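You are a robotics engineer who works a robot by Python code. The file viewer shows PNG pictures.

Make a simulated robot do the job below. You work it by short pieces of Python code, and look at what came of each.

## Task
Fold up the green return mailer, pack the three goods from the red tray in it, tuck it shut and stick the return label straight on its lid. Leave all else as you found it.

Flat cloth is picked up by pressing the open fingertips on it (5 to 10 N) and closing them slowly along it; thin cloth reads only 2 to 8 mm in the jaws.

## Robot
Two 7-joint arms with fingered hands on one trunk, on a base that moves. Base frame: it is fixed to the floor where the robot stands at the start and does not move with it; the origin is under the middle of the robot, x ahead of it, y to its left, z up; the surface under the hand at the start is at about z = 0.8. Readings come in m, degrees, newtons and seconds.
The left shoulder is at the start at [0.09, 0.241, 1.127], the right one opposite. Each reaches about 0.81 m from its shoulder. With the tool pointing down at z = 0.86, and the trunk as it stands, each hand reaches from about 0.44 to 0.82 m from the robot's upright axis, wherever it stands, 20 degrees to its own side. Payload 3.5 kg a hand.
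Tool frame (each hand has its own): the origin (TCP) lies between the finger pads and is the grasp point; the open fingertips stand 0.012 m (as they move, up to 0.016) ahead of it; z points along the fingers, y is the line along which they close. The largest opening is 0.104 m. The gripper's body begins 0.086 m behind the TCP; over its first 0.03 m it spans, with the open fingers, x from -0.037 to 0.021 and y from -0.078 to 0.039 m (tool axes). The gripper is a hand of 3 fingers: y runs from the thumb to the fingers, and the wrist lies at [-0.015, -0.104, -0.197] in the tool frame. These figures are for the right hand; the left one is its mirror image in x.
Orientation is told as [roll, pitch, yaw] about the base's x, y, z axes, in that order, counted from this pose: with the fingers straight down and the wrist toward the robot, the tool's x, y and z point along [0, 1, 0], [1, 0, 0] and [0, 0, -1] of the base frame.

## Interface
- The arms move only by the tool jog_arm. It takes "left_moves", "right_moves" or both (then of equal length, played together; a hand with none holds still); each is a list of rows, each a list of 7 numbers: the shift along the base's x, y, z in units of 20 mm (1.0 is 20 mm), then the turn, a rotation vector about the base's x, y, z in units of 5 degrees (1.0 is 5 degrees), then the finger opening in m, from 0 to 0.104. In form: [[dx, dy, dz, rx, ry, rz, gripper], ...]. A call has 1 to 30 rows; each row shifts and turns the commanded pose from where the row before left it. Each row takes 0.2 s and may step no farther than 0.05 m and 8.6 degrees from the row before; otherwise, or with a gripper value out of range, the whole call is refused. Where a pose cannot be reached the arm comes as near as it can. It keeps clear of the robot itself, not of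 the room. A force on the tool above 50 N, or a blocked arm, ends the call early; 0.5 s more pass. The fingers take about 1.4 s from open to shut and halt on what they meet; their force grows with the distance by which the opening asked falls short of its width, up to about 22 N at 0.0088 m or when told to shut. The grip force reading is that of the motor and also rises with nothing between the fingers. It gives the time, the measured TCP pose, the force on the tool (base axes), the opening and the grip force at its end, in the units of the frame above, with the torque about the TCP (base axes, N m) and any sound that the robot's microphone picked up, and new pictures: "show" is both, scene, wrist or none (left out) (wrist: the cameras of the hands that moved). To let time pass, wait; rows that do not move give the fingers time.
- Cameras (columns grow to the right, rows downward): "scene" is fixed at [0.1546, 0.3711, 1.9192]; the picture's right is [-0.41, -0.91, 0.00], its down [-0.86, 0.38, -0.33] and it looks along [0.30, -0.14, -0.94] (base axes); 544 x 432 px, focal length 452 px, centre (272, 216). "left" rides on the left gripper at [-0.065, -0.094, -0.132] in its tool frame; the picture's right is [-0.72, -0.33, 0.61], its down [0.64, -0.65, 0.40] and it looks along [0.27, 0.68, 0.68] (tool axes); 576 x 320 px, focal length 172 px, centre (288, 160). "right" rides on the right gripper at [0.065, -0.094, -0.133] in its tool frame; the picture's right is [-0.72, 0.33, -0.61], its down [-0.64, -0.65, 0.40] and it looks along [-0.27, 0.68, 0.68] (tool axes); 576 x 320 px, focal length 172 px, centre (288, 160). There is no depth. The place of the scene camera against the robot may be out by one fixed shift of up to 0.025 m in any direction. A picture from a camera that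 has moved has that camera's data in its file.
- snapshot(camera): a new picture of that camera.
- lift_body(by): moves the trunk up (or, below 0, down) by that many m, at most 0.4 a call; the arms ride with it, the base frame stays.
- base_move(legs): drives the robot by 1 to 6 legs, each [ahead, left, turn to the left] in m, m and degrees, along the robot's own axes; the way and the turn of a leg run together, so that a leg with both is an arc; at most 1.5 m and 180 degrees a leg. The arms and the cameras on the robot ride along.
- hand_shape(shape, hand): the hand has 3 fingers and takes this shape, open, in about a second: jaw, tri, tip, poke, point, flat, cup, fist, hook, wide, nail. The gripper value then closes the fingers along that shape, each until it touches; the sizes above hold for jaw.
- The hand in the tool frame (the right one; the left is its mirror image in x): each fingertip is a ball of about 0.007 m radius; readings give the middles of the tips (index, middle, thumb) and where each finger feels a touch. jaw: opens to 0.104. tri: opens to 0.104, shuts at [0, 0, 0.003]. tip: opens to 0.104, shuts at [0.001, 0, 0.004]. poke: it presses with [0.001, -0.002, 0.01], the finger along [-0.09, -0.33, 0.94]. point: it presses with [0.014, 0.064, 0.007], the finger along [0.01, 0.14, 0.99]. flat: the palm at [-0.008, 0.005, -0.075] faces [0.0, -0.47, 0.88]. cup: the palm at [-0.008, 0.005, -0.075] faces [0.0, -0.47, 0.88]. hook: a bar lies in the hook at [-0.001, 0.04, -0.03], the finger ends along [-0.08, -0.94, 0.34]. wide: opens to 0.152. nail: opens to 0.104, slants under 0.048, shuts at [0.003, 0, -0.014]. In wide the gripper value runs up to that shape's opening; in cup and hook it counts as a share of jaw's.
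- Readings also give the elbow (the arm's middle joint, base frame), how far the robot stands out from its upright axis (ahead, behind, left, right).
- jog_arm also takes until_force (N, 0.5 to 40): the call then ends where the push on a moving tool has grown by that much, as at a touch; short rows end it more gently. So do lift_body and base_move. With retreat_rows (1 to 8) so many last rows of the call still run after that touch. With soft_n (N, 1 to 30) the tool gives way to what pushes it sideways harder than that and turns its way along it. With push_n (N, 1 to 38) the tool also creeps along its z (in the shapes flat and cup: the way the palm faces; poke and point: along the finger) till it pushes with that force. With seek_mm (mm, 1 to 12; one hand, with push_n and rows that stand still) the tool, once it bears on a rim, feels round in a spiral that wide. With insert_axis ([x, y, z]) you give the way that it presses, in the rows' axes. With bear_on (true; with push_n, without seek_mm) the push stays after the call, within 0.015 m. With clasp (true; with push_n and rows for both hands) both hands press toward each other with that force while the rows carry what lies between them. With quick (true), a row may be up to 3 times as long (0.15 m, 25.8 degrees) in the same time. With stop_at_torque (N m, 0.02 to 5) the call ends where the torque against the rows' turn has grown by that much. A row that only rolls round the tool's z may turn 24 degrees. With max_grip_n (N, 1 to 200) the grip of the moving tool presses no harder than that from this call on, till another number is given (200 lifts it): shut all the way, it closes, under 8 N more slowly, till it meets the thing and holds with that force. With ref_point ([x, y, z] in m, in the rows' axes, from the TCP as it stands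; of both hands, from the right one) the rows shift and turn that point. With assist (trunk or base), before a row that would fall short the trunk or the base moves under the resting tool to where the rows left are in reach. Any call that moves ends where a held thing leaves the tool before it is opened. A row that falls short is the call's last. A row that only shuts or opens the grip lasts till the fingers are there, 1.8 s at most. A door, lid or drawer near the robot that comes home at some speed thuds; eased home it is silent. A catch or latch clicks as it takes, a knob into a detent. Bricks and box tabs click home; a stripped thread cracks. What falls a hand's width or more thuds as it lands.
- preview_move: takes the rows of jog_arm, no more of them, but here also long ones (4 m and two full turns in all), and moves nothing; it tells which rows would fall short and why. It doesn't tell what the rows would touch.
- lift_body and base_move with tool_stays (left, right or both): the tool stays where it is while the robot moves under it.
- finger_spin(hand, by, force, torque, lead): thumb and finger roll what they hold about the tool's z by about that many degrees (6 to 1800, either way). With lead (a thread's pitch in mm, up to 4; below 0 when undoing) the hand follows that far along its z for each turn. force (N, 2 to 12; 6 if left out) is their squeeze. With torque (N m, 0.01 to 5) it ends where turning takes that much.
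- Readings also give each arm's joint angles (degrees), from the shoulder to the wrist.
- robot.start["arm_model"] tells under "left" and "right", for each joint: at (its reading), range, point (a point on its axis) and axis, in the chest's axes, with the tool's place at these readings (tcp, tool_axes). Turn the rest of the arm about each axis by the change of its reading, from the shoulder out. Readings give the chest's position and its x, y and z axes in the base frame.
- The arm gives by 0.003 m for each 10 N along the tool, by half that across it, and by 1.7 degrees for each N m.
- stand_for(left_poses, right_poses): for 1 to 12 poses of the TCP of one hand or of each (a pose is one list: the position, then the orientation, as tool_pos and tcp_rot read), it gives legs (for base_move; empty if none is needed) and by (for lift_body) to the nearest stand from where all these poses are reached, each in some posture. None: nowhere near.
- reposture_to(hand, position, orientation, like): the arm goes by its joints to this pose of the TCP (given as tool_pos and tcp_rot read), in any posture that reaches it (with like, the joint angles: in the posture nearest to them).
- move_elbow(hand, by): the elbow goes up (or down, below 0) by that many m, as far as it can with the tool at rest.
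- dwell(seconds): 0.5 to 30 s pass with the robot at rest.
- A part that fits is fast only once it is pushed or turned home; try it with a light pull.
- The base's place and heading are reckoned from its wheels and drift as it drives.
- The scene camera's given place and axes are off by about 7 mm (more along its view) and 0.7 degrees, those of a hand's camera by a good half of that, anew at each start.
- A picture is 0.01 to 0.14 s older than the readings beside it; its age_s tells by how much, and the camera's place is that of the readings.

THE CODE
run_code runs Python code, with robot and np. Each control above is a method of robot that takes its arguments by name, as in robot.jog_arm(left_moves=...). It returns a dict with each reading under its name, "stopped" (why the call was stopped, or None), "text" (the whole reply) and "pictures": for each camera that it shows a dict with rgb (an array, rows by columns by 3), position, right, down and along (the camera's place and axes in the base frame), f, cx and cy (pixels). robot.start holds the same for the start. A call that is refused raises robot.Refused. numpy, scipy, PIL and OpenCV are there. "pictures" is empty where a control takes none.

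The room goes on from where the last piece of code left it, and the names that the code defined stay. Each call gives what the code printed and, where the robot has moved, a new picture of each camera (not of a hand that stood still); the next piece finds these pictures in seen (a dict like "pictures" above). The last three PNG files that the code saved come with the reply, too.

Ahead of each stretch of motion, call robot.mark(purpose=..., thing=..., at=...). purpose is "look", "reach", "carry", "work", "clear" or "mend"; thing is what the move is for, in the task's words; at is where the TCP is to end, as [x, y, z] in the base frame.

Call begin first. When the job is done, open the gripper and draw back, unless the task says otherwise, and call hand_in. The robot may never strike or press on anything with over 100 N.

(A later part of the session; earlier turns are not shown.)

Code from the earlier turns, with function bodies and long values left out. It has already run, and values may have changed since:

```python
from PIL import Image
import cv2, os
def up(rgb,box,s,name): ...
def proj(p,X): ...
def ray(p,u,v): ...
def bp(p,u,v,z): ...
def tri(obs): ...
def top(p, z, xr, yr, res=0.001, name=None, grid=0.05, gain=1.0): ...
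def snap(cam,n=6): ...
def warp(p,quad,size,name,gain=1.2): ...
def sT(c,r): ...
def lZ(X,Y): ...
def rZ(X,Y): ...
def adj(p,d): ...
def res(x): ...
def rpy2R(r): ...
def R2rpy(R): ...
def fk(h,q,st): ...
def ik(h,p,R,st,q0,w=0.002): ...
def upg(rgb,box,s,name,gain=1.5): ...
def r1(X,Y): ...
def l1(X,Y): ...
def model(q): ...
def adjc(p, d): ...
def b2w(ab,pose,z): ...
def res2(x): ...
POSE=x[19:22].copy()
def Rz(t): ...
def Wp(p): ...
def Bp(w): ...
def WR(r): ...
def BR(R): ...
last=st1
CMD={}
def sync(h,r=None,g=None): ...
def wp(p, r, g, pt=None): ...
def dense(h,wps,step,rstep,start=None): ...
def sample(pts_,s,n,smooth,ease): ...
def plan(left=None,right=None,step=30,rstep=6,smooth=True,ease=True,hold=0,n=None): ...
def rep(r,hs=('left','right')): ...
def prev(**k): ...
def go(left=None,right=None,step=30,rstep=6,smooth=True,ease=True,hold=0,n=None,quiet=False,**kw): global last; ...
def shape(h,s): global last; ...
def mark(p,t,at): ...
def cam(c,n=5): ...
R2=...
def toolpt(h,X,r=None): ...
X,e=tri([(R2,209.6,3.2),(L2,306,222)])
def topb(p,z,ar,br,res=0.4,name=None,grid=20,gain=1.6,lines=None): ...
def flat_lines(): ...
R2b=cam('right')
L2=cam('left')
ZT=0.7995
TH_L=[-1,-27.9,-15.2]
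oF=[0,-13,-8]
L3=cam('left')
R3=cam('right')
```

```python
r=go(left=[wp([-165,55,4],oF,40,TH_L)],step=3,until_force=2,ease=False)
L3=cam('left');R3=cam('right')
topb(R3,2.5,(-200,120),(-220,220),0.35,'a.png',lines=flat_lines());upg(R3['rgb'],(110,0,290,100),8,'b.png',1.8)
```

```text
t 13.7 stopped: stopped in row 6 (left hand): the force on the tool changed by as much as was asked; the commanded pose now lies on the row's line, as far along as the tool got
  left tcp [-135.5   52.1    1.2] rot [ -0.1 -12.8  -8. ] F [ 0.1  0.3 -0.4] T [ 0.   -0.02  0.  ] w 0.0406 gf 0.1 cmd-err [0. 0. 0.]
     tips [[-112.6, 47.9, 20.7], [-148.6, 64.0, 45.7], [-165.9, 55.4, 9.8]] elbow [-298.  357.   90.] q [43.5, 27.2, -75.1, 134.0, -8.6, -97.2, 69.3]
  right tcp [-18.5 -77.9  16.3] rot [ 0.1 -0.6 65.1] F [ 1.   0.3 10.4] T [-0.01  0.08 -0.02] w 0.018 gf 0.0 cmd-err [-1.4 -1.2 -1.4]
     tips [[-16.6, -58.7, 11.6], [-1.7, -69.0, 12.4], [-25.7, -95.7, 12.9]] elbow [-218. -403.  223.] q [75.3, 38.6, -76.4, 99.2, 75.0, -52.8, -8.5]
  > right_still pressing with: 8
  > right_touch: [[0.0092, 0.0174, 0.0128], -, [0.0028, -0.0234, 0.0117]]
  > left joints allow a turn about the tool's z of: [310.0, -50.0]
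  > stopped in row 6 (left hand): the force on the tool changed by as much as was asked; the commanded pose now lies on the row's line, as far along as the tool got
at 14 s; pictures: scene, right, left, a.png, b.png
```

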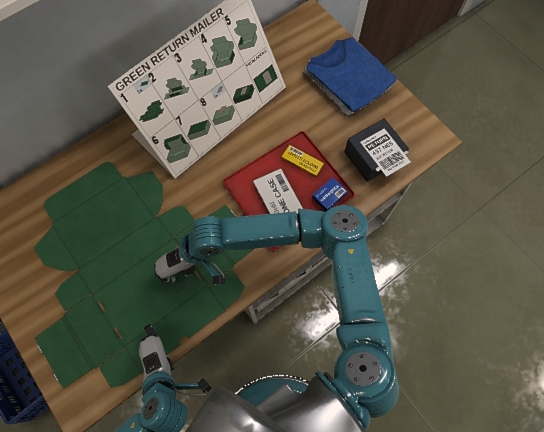

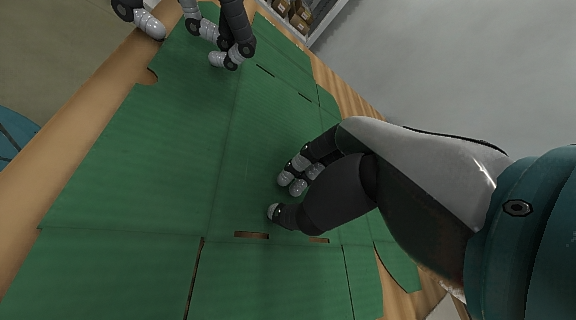

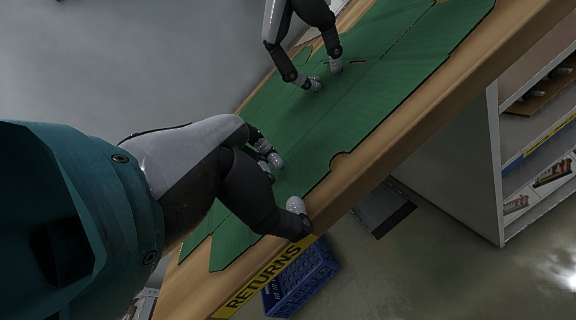

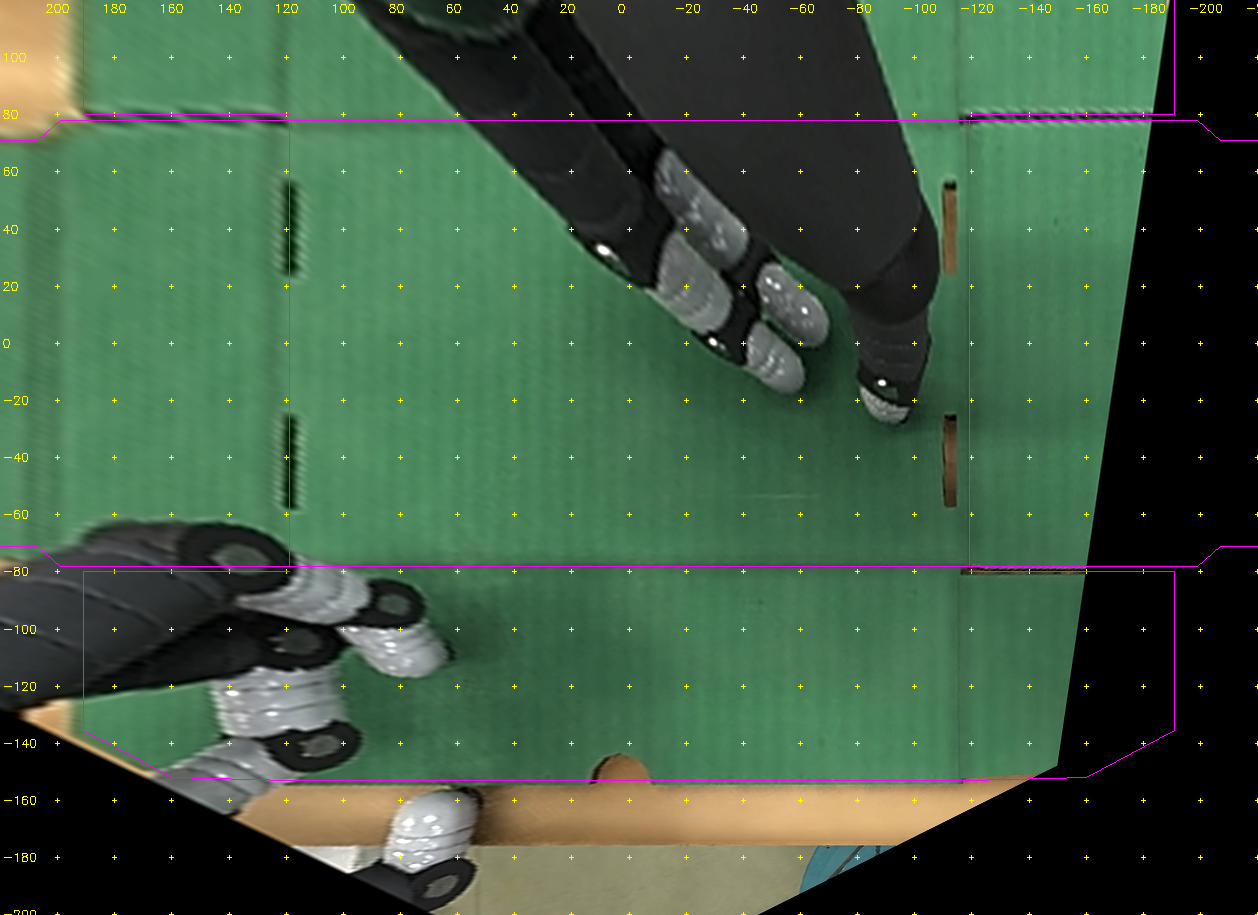

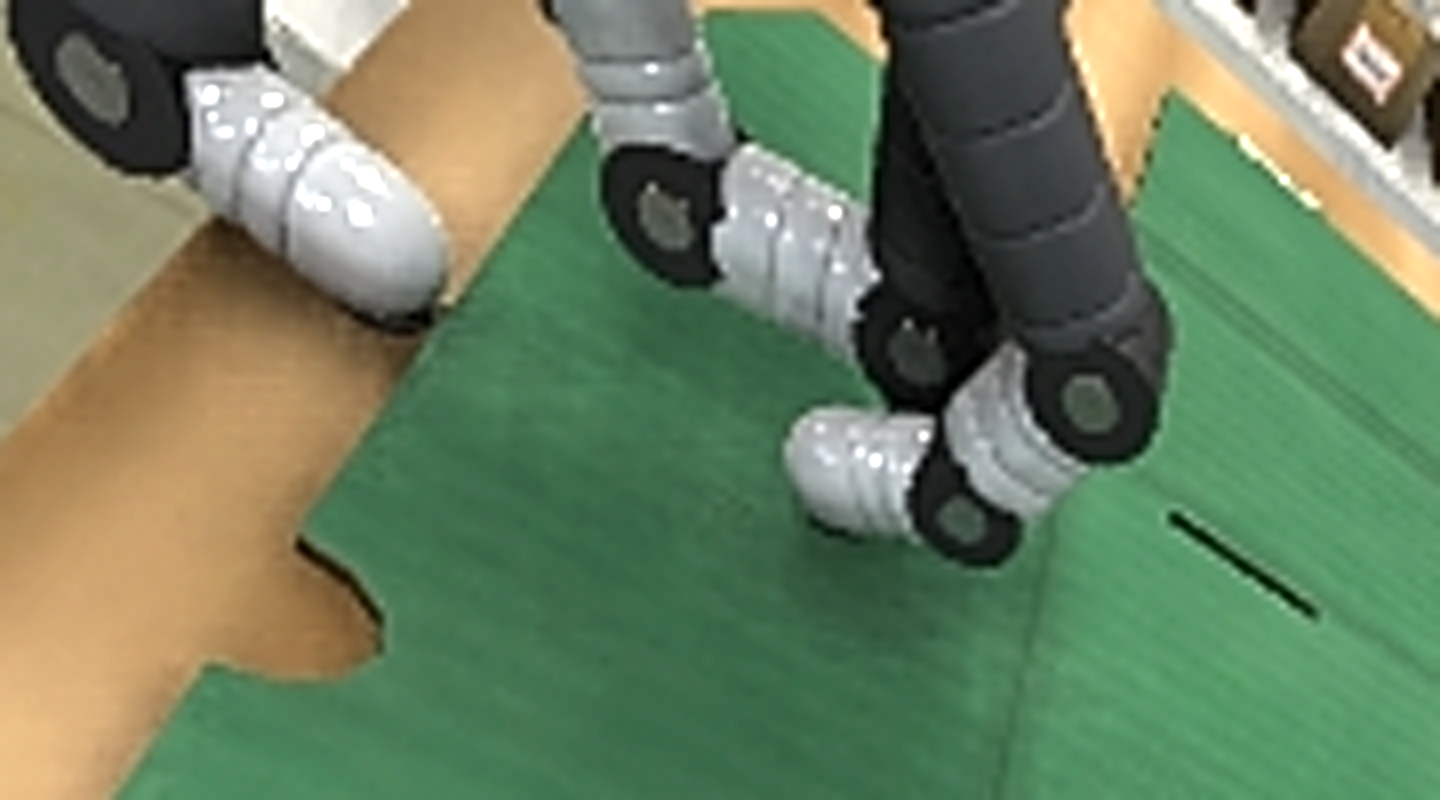

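```python
mark("work","green return mailer: fold up the front wall",wp([-153,55,8.6],oF,40,TH_L))
r=go(left=[wp([-163,55,8.6],oF,40,TH_L),wp([-152,55,8.6],oF,40,TH_L)],step=2,until_force=4,ease=False,smooth=False)
L3=cam('left');R3=cam('right')
upg(L3['rgb'],(230,120,370,260),8,'a.png',1.8);upg(R3['rgb'],(110,0,290,100),8,'b.png',1.8)
```

```text
t 14.8 stopped: stopped in row 3 (left hand): the force on the tool changed by as much as was asked; the commanded pose now lies on the row's line, as far along as the tool got
  left tcp [-132.9   51.     0. ] rot [ -0.1 -13.1  -8.1] F [-1.3 -0.1  0.7] T [0.02 0.01 0.02] w 0.0409 gf 0.0 cmd-err [0. 0. 0.]
     tips [[-110.1, 46.9, 19.7], [-146.2, 63.0, 44.5], [-163.3, 54.4, 8.5]] elbow [-298.  357.   90.] q [43.3, 27.2, -75.2, 133.5, -9.0, -96.7, 69.2]
  right tcp [-19.7 -78.7  15.4] rot [ 0.   0.  65.2] F [-0.6 -0.8  8.3] T [-0.11  0.07  0.05] w 0.0161 gf 0.0 cmd-err [-0.3 -0.3 -0.5]
     tips [[-18.5, -62.5, 11.7], [-2.9, -69.8, 11.4], [-26.3, -94.6, 12.9]] elbow [-216. -402.  224.] q [75.5, 38.5, -76.6, 99.2, 74.9, -53.3, -8.3]
  > right_still pressing with: 8
  > right_touch: [[0.0097, 0.0153, 0.0115], [-0.0068, 0.0137, 0.0121], [0.0022, -0.0214, 0.0123]]
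  > left joints allow a turn about the tool's z of: [310.0, -50.0]
  > stopped in row 3 (left hand): the force on the tool changed by as much as was asked; the commanded pose now lies on the row's line, as far along as the tool got
at 15 s; pictures: scene, a.png, b.png
```

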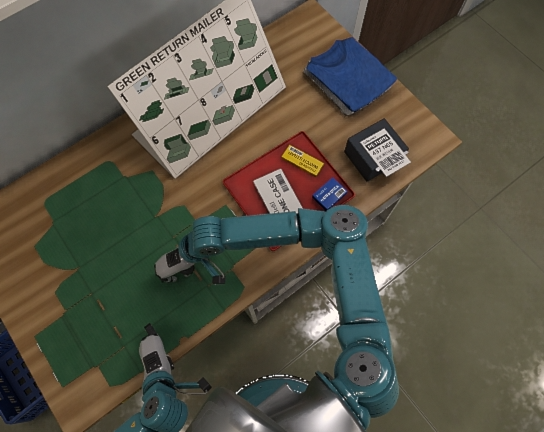

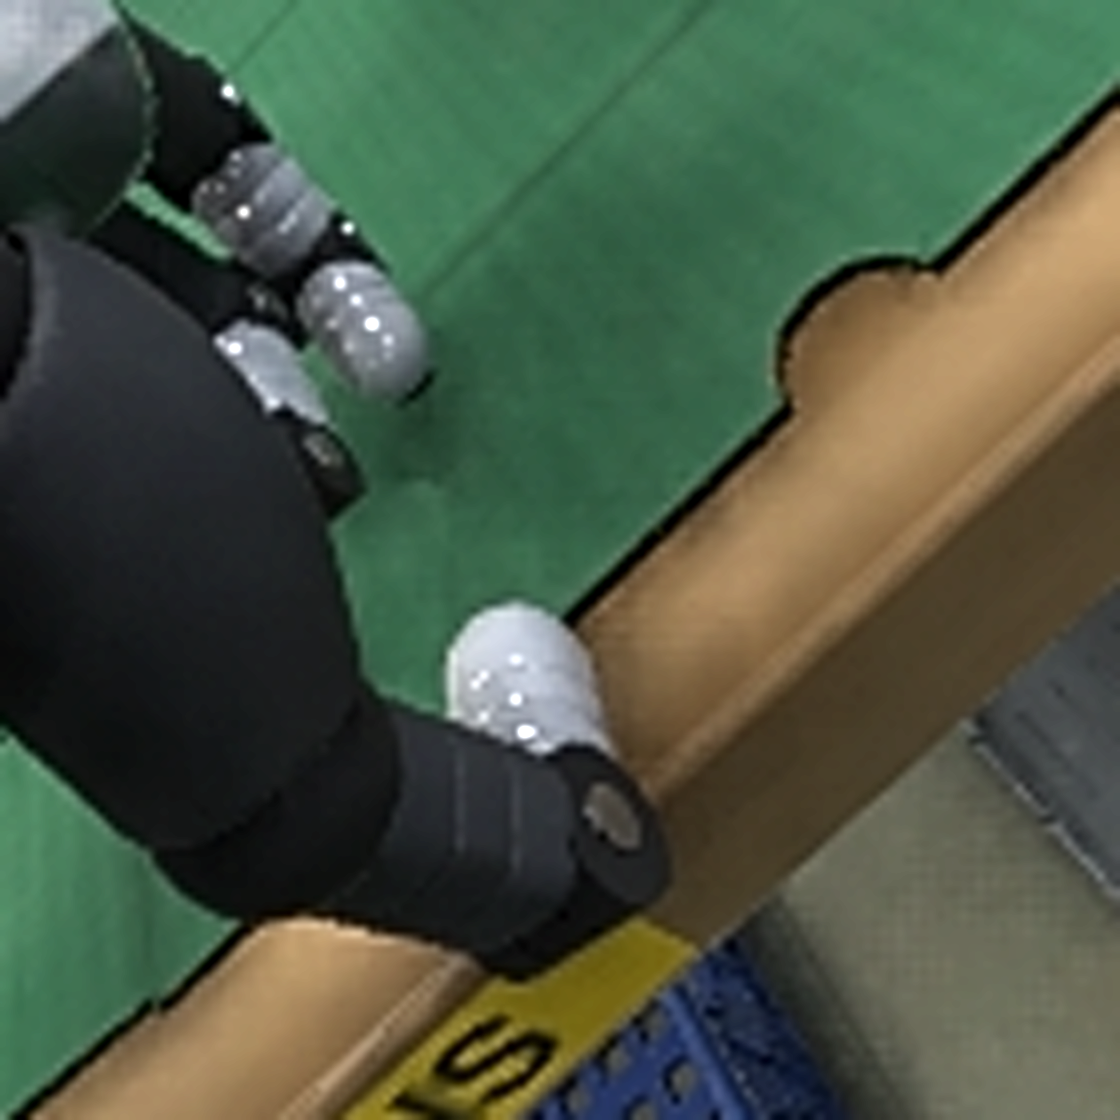

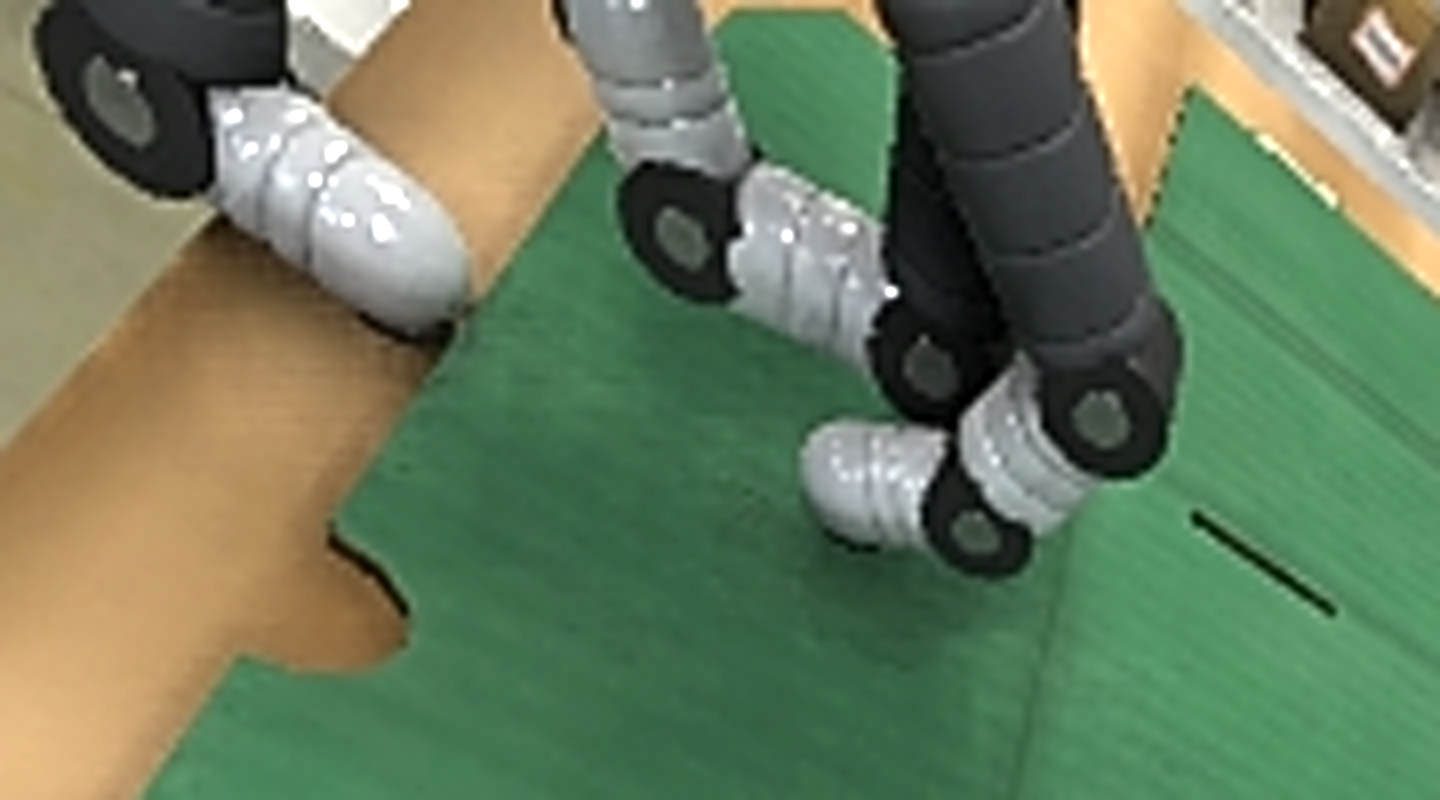

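```python
topb(R3,2.5,(-200,120),(-220,220),0.35,'a.png',lines=flat_lines());topb(L3,2.5,(-200,120),(-220,220),0.35,'b.png',lines=flat_lines())
S3=cam('scene');topb(S3,2.5,(-200,400),(-320,320),0.5,'c.png',lines=flat_lines(),grid=50)
```

```text
at 15 s; pictures: a.png, b.png, c.png
```

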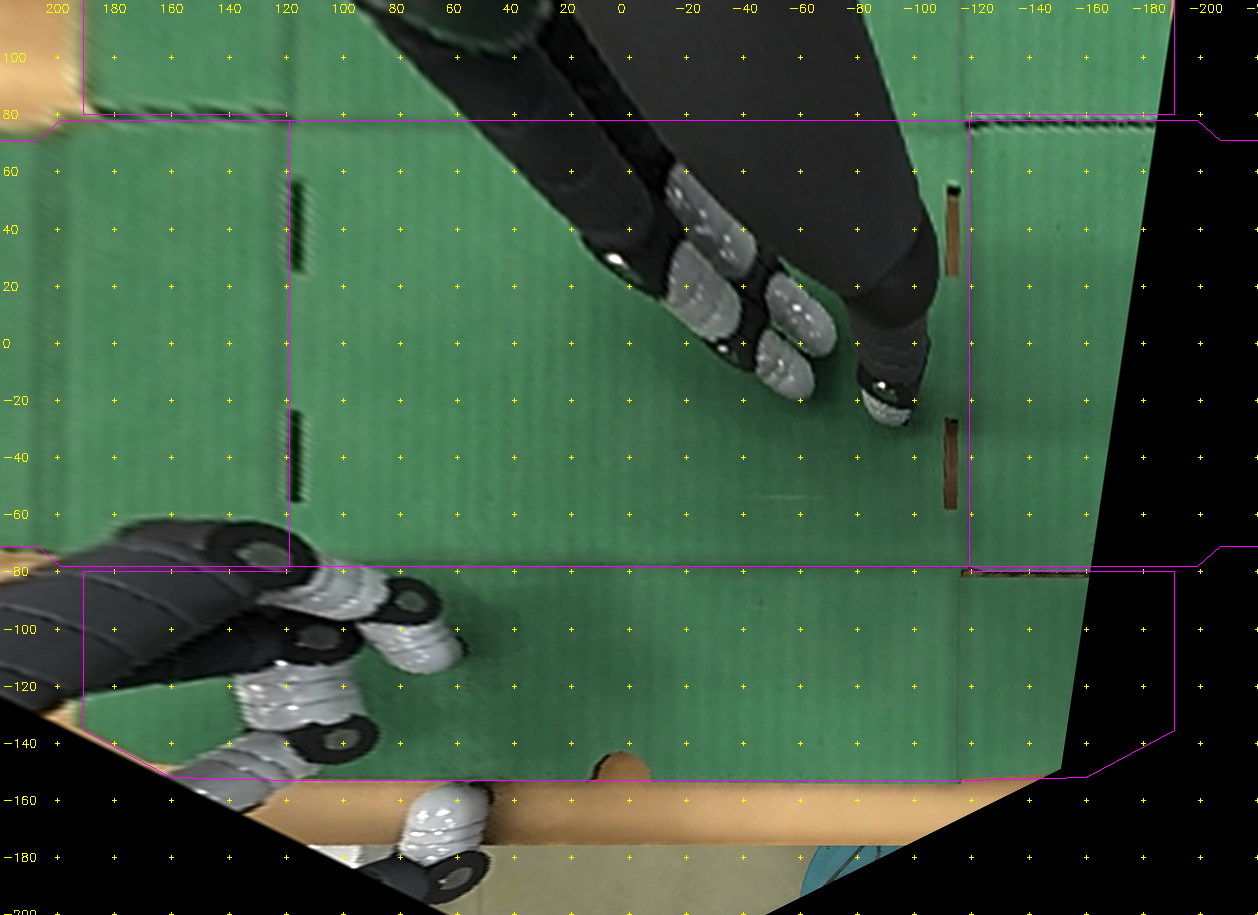

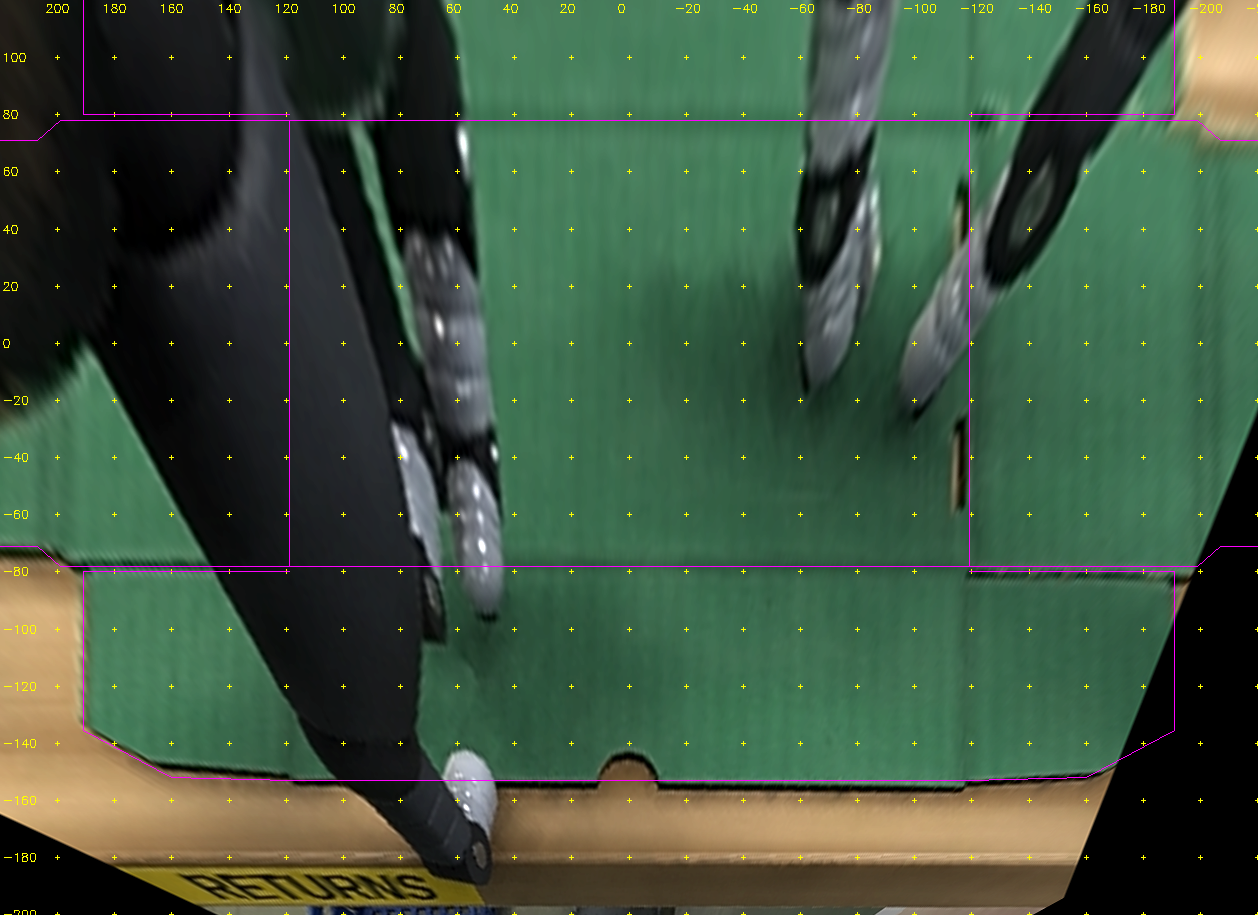

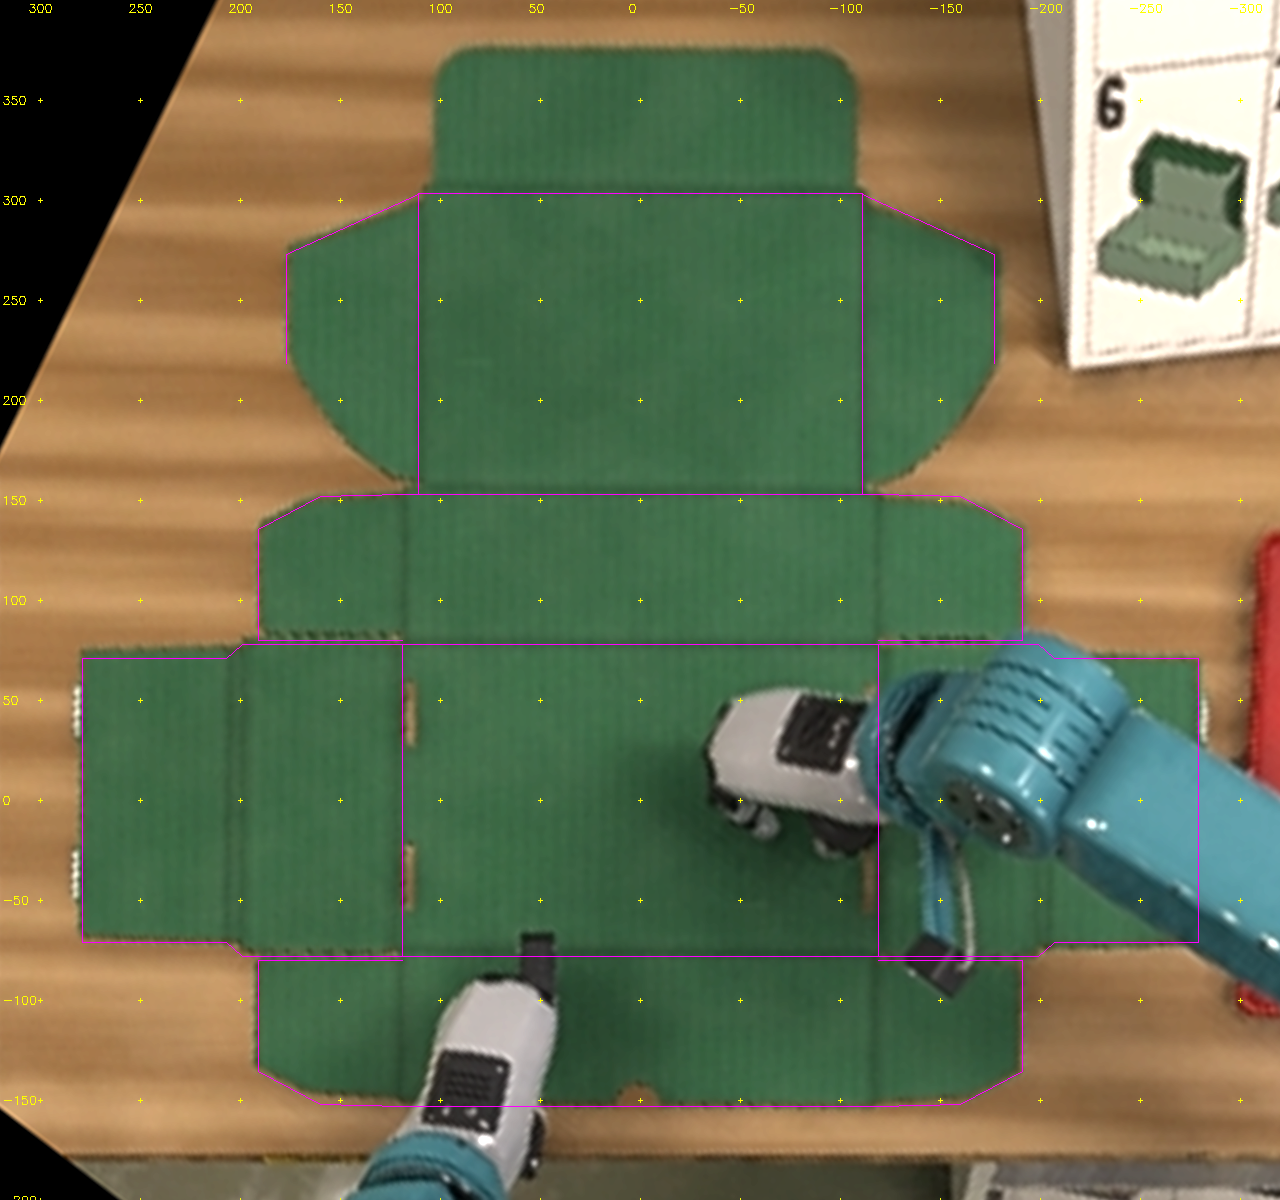

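```python
def arcF(phi,rad): 
    t=np.radians(phi);return [-78-rad*np.cos(t)-9.8,54.5,1+rad*np.sin(t)+7.5]
ws=[wp(arcF(p,rd),oF,40,TH_L) for p,rd in((1,74.6),(3,74.0),(6,73.5),(10,73.2),(15,73),(20,72.8))]
r=go(left=ws,step=3,ease=False,hold=2)
L3=cam('left');R3=cam('right')
upg(L3['rgb'],(230,120,370,260),8,'a.png',1.8);upg(R3['rgb'],(60,0,290,130),6,'b.png',1.8)
```

```text
t 17.2 stopped: None
  left tcp [-126.1   53.    24.6] rot [ -0.1 -13.   -7.6] F [-0.2  0.  -0.4] T [ 0.01 -0.01  0.03] w 0.0414 gf 0.0 cmd-err [ 0.4 -1.7  0.3]
     tips [[-103.3, 49.0, 44.2], [-139.4, 64.8, 69.1], [-157.0, 55.4, 32.9]] elbow [-284.  350.   95.] q [45.5, 25.6, -72.0, 135.2, -5.7, -100.5, 67.1]
  right tcp [-18.2 -78.1  15.5] rot [ 0.1 -0.2 65.2] F [-1.2  0.3  9.5] T [-0.11  0.08  0.01] w 0.016 gf 0.0 cmd-err [-1.8 -1.  -0.6]
     tips [[-17.0, -61.8, 11.9], [-1.4, -69.2, 11.5], [-24.4, -91.6, 12.0]] elbow [-216. -402.  224.] q [75.4, 38.5, -76.5, 99.1, 74.9, -53.1, -8.4]
  > left_mean force: [-0.22, 0.25, 0.45]
  > right_mean force: [0.44, 0.21, 7.55]
  > right_still pressing with: 8
  > right_touch: [-, [-0.0073, 0.0129, 0.0116], [0.004, -0.0187, 0.0116]]
  > left joints allow a turn about the tool's z of: [290.0, -40.0]
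at 17 s; pictures: scene, left, a.png, b.png
```

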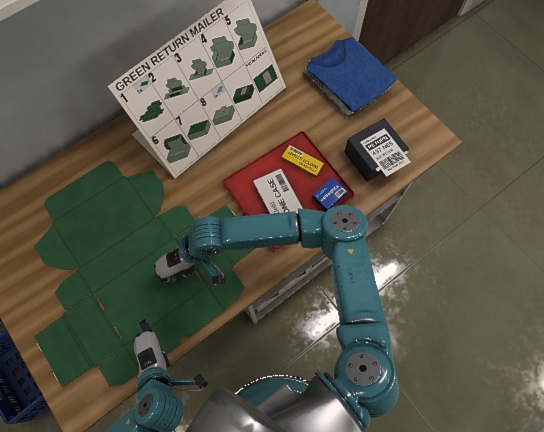

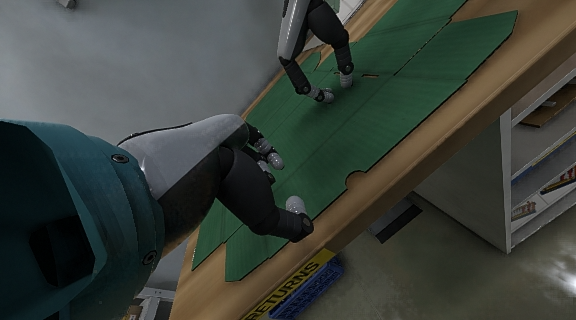

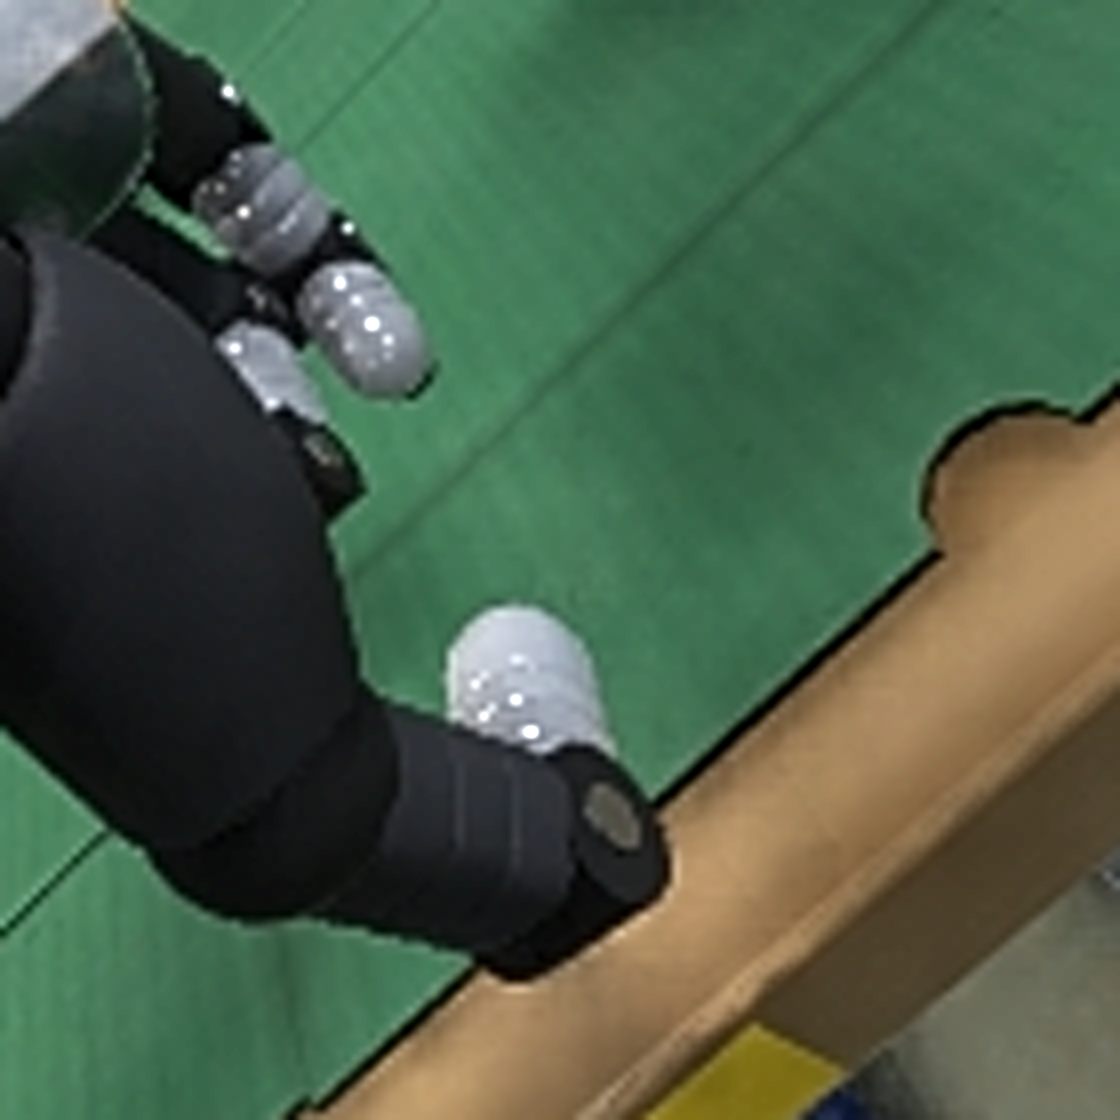

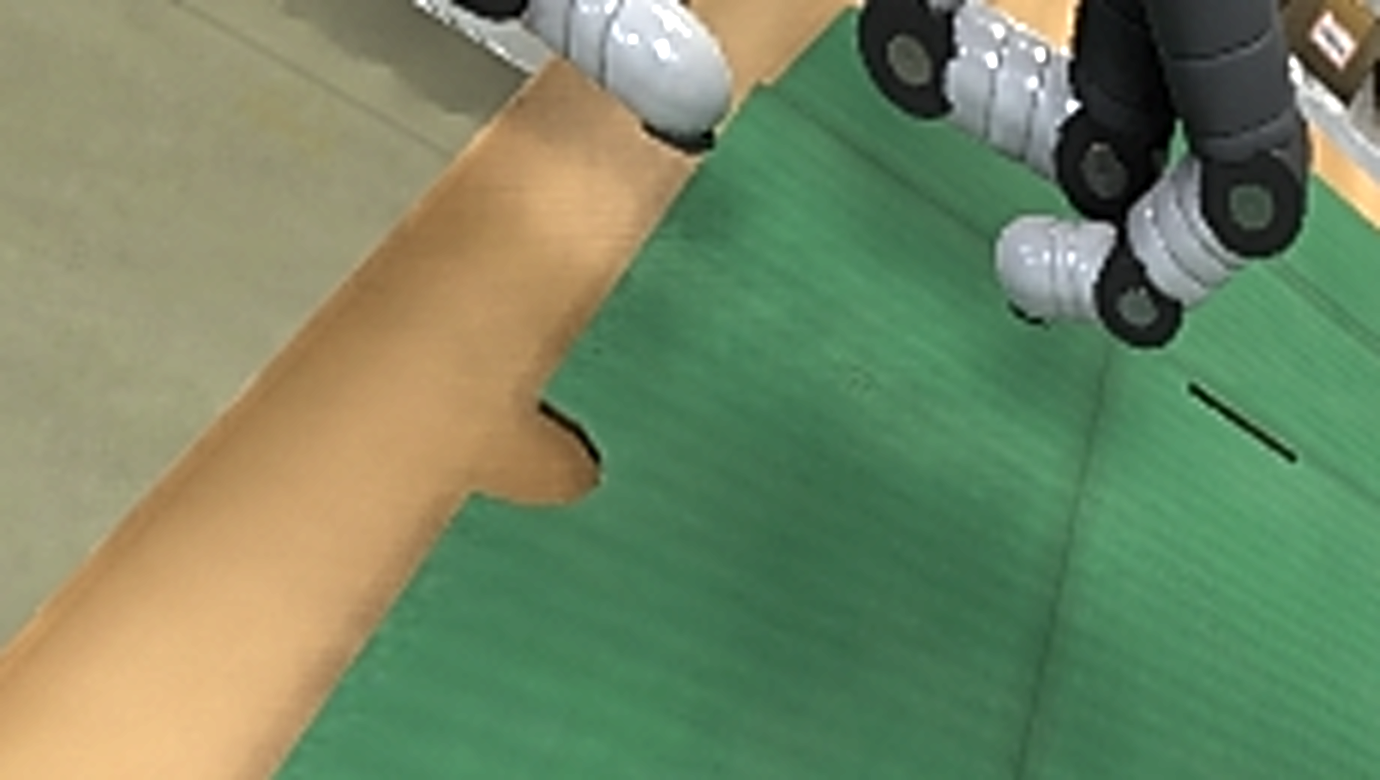

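```python
topb(R3,2.5,(-200,120),(-220,220),0.35,'a.png',lines=flat_lines());topb(L3,2.5,(-200,120),(-220,220),0.35,'b.png',lines=flat_lines())
upg(L3['rgb'],(330,0,576,220),5,'c.png',1.8)
```

```text
at 17 s; pictures: a.png, b.png, c.png
```

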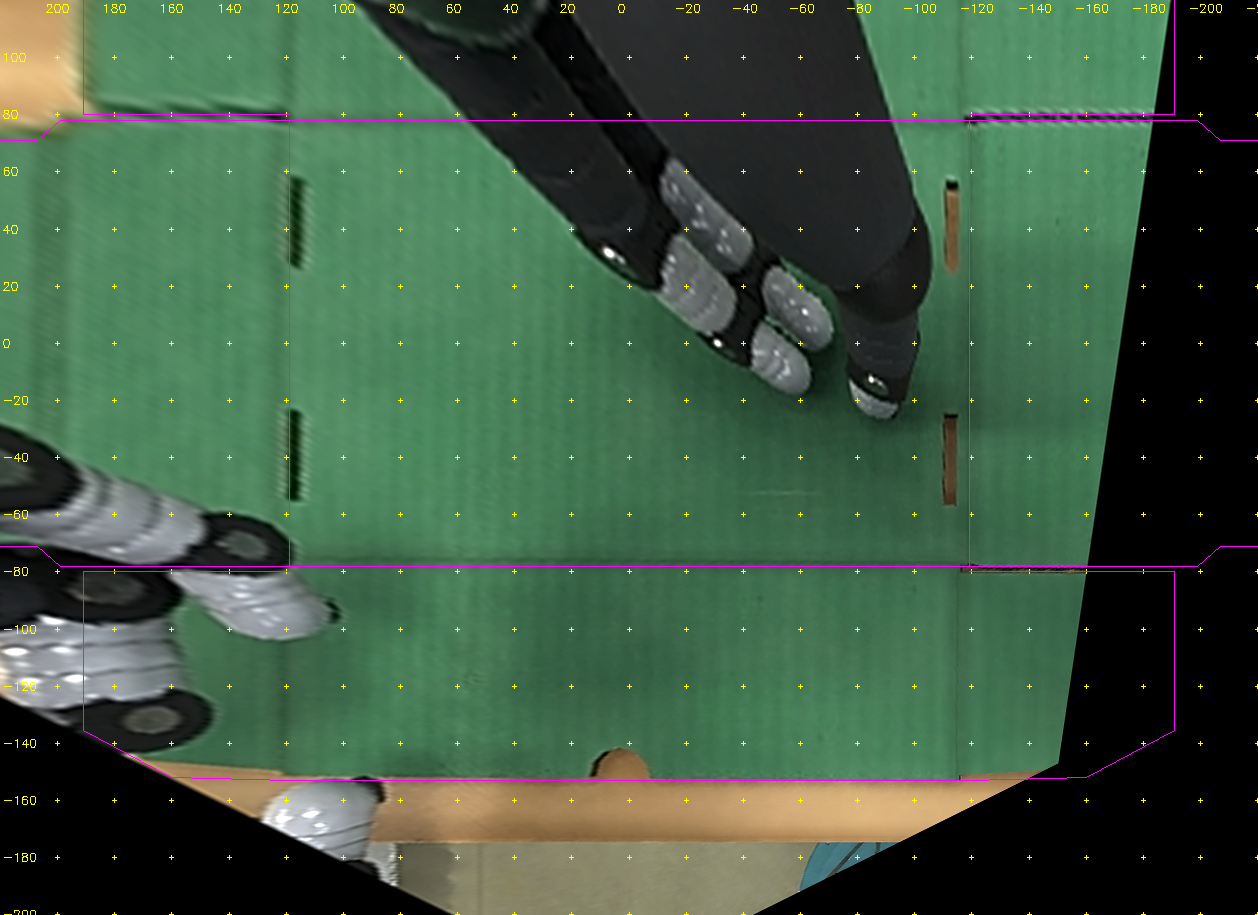

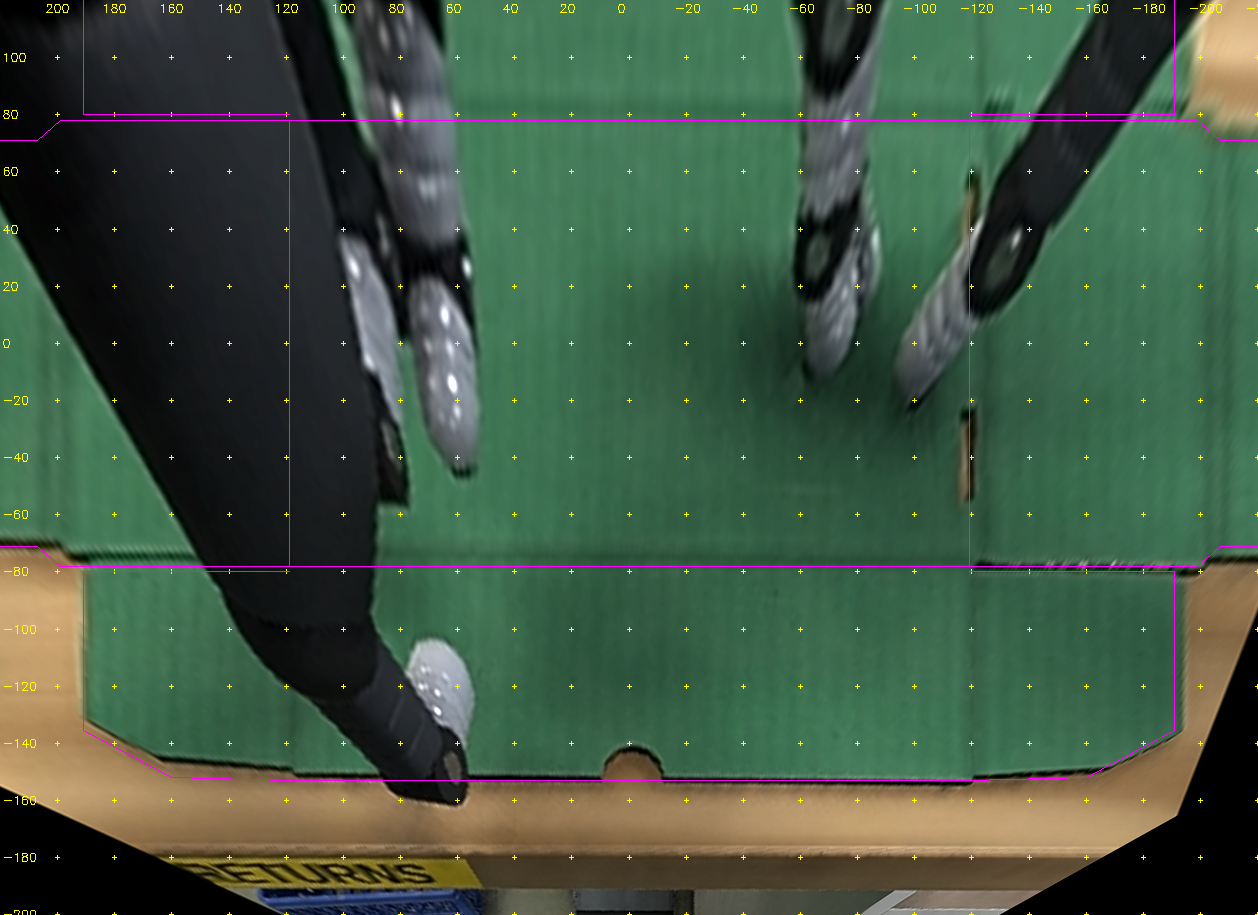

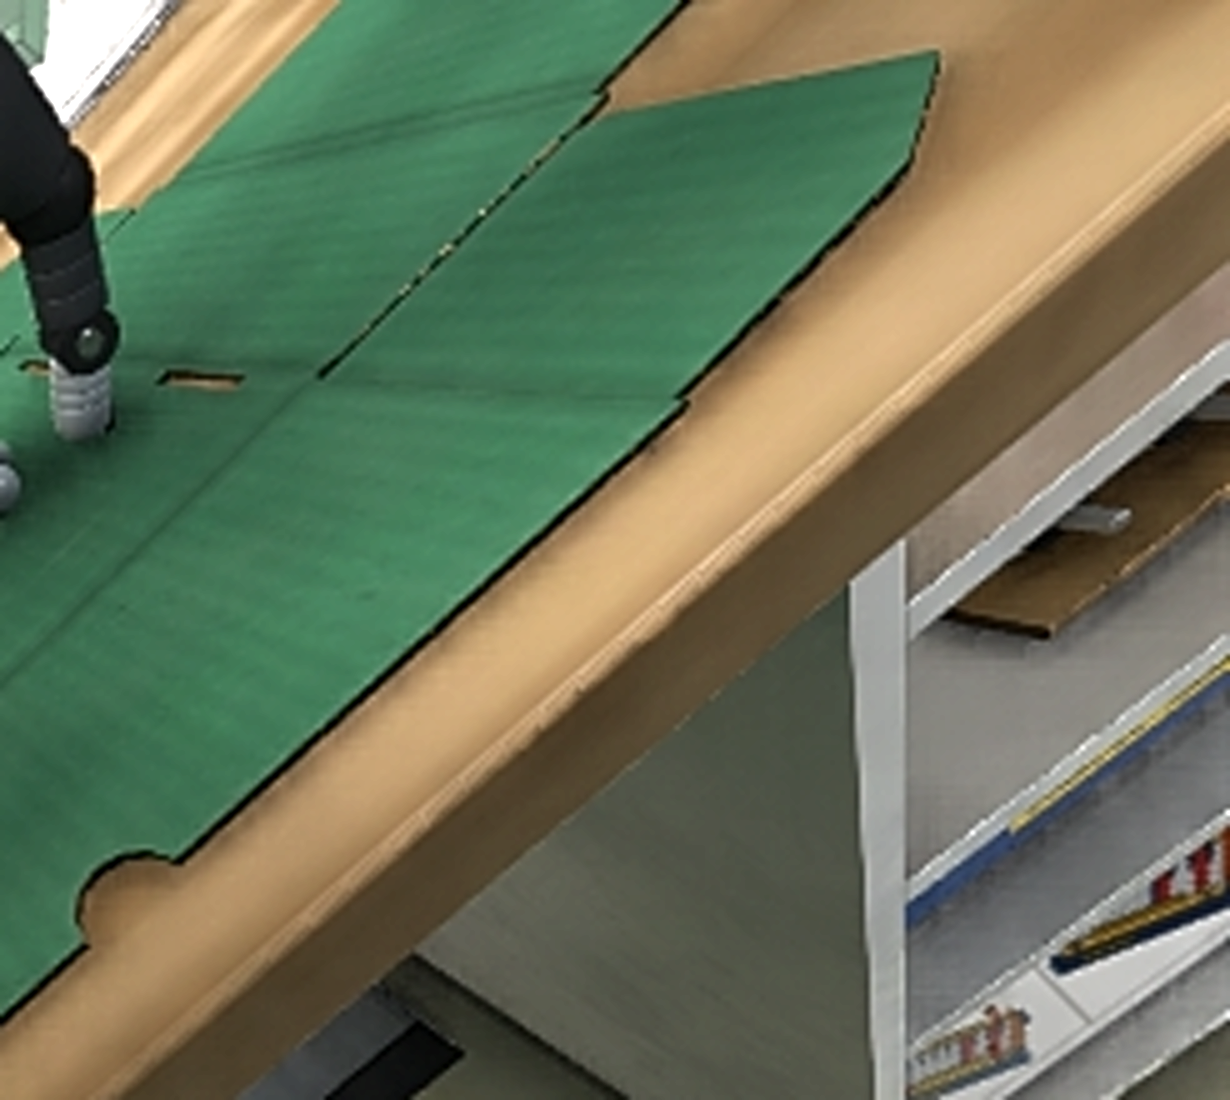

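```python
mark("mend","green return mailer: get under the front wall",wp([-158,55,8.3],oF,40,TH_L))
r=go(left=[wp([-167,54,20],oF,40,TH_L),wp([-168,54,11],oF,40,TH_L),wp([-166,54,8.2],oF,40,TH_L)],step=6,quiet=True)
rep(r,('left',))
r=go(left=[wp([-155,54,8.2],oF,40,TH_L)],step=1.5,until_force=5,ease=False)
L3=cam('left');R3=cam('right')
upg(L3['rgb'],(230,120,370,260),8,'a.png',1.8);upg(R3['rgb'],(110,0,230,100),10,'b.png',1.8)
```

```text
t 18.7 stopped: None
  left tcp [-135.3   52.5    0. ] rot [ -0.1 -12.9  -7.6] F [-0.7  1.2  2. ] T [0.01 0.07 0.  ] w 0.041 gf 0.1 cmd-err [-0.3 -1.8 -0.3]
     tips [[-112.4, 48.6, 19.6], [-148.5, 64.4, 44.5], [-165.9, 55.3, 9.4]] elbow [-298.  354.   90.] q [42.3, 26.6, -74.8, 133.6, -9.9, -97.4, 68.8]
  > left_touch: [-, -, [0.0032, -0.0295, -0.0084]]
  > right_still pressing with: 8
  > right_touch: [-, -, [0.003, -0.0189, 0.0122]]
  > left joints allow a turn about the tool's z of: [310.0, -50.0]
t 20.6 stopped: None
  left tcp [-126.5   50.4    1.6] rot [  0.2 -12.9  -7.8] F [-2.   0.7  2.5] T [-0.01  0.09  0.02] w 0.0408 gf 0.1 cmd-err [ 2.   0.3 -1.9]
     tips [[-103.7, 46.3, 21.2], [-139.8, 62.0, 46.2], [-156.8, 53.2, 9.7]] elbow [-290.  355.   95.] q [44.1, 26.7, -74.6, 132.4, -8.1, -96.7, 69.0]
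  right tcp [-17.3 -77.5  15. ] rot [ 0.  -0.2 65.2] F [ 0.7 -0.3  7.6] T [-0.18  0.08  0.  ] w 0.0173 gf 0.1 cmd-err [-2.6 -1.5 -0.1]
     tips [[-16.1, -61.3, 11.4], [-0.5, -68.7, 11.1], [-24.4, -92.9, 12.0]] elbow [-220. -404.  222.] q [75.4, 38.4, -76.4, 98.9, 75.0, -53.2, -8.6]
  > left_touch: [-, -, [0.0028, -0.0265, -0.0074]]
  > right_still pressing with: 8
  > right_touch: [-, -, [0.0029, -0.0209, 0.0121]]
  > left joints allow a turn about the tool's z of: [300.0, -50.0]
at 21 s; pictures: scene, left, a.png, b.png
```

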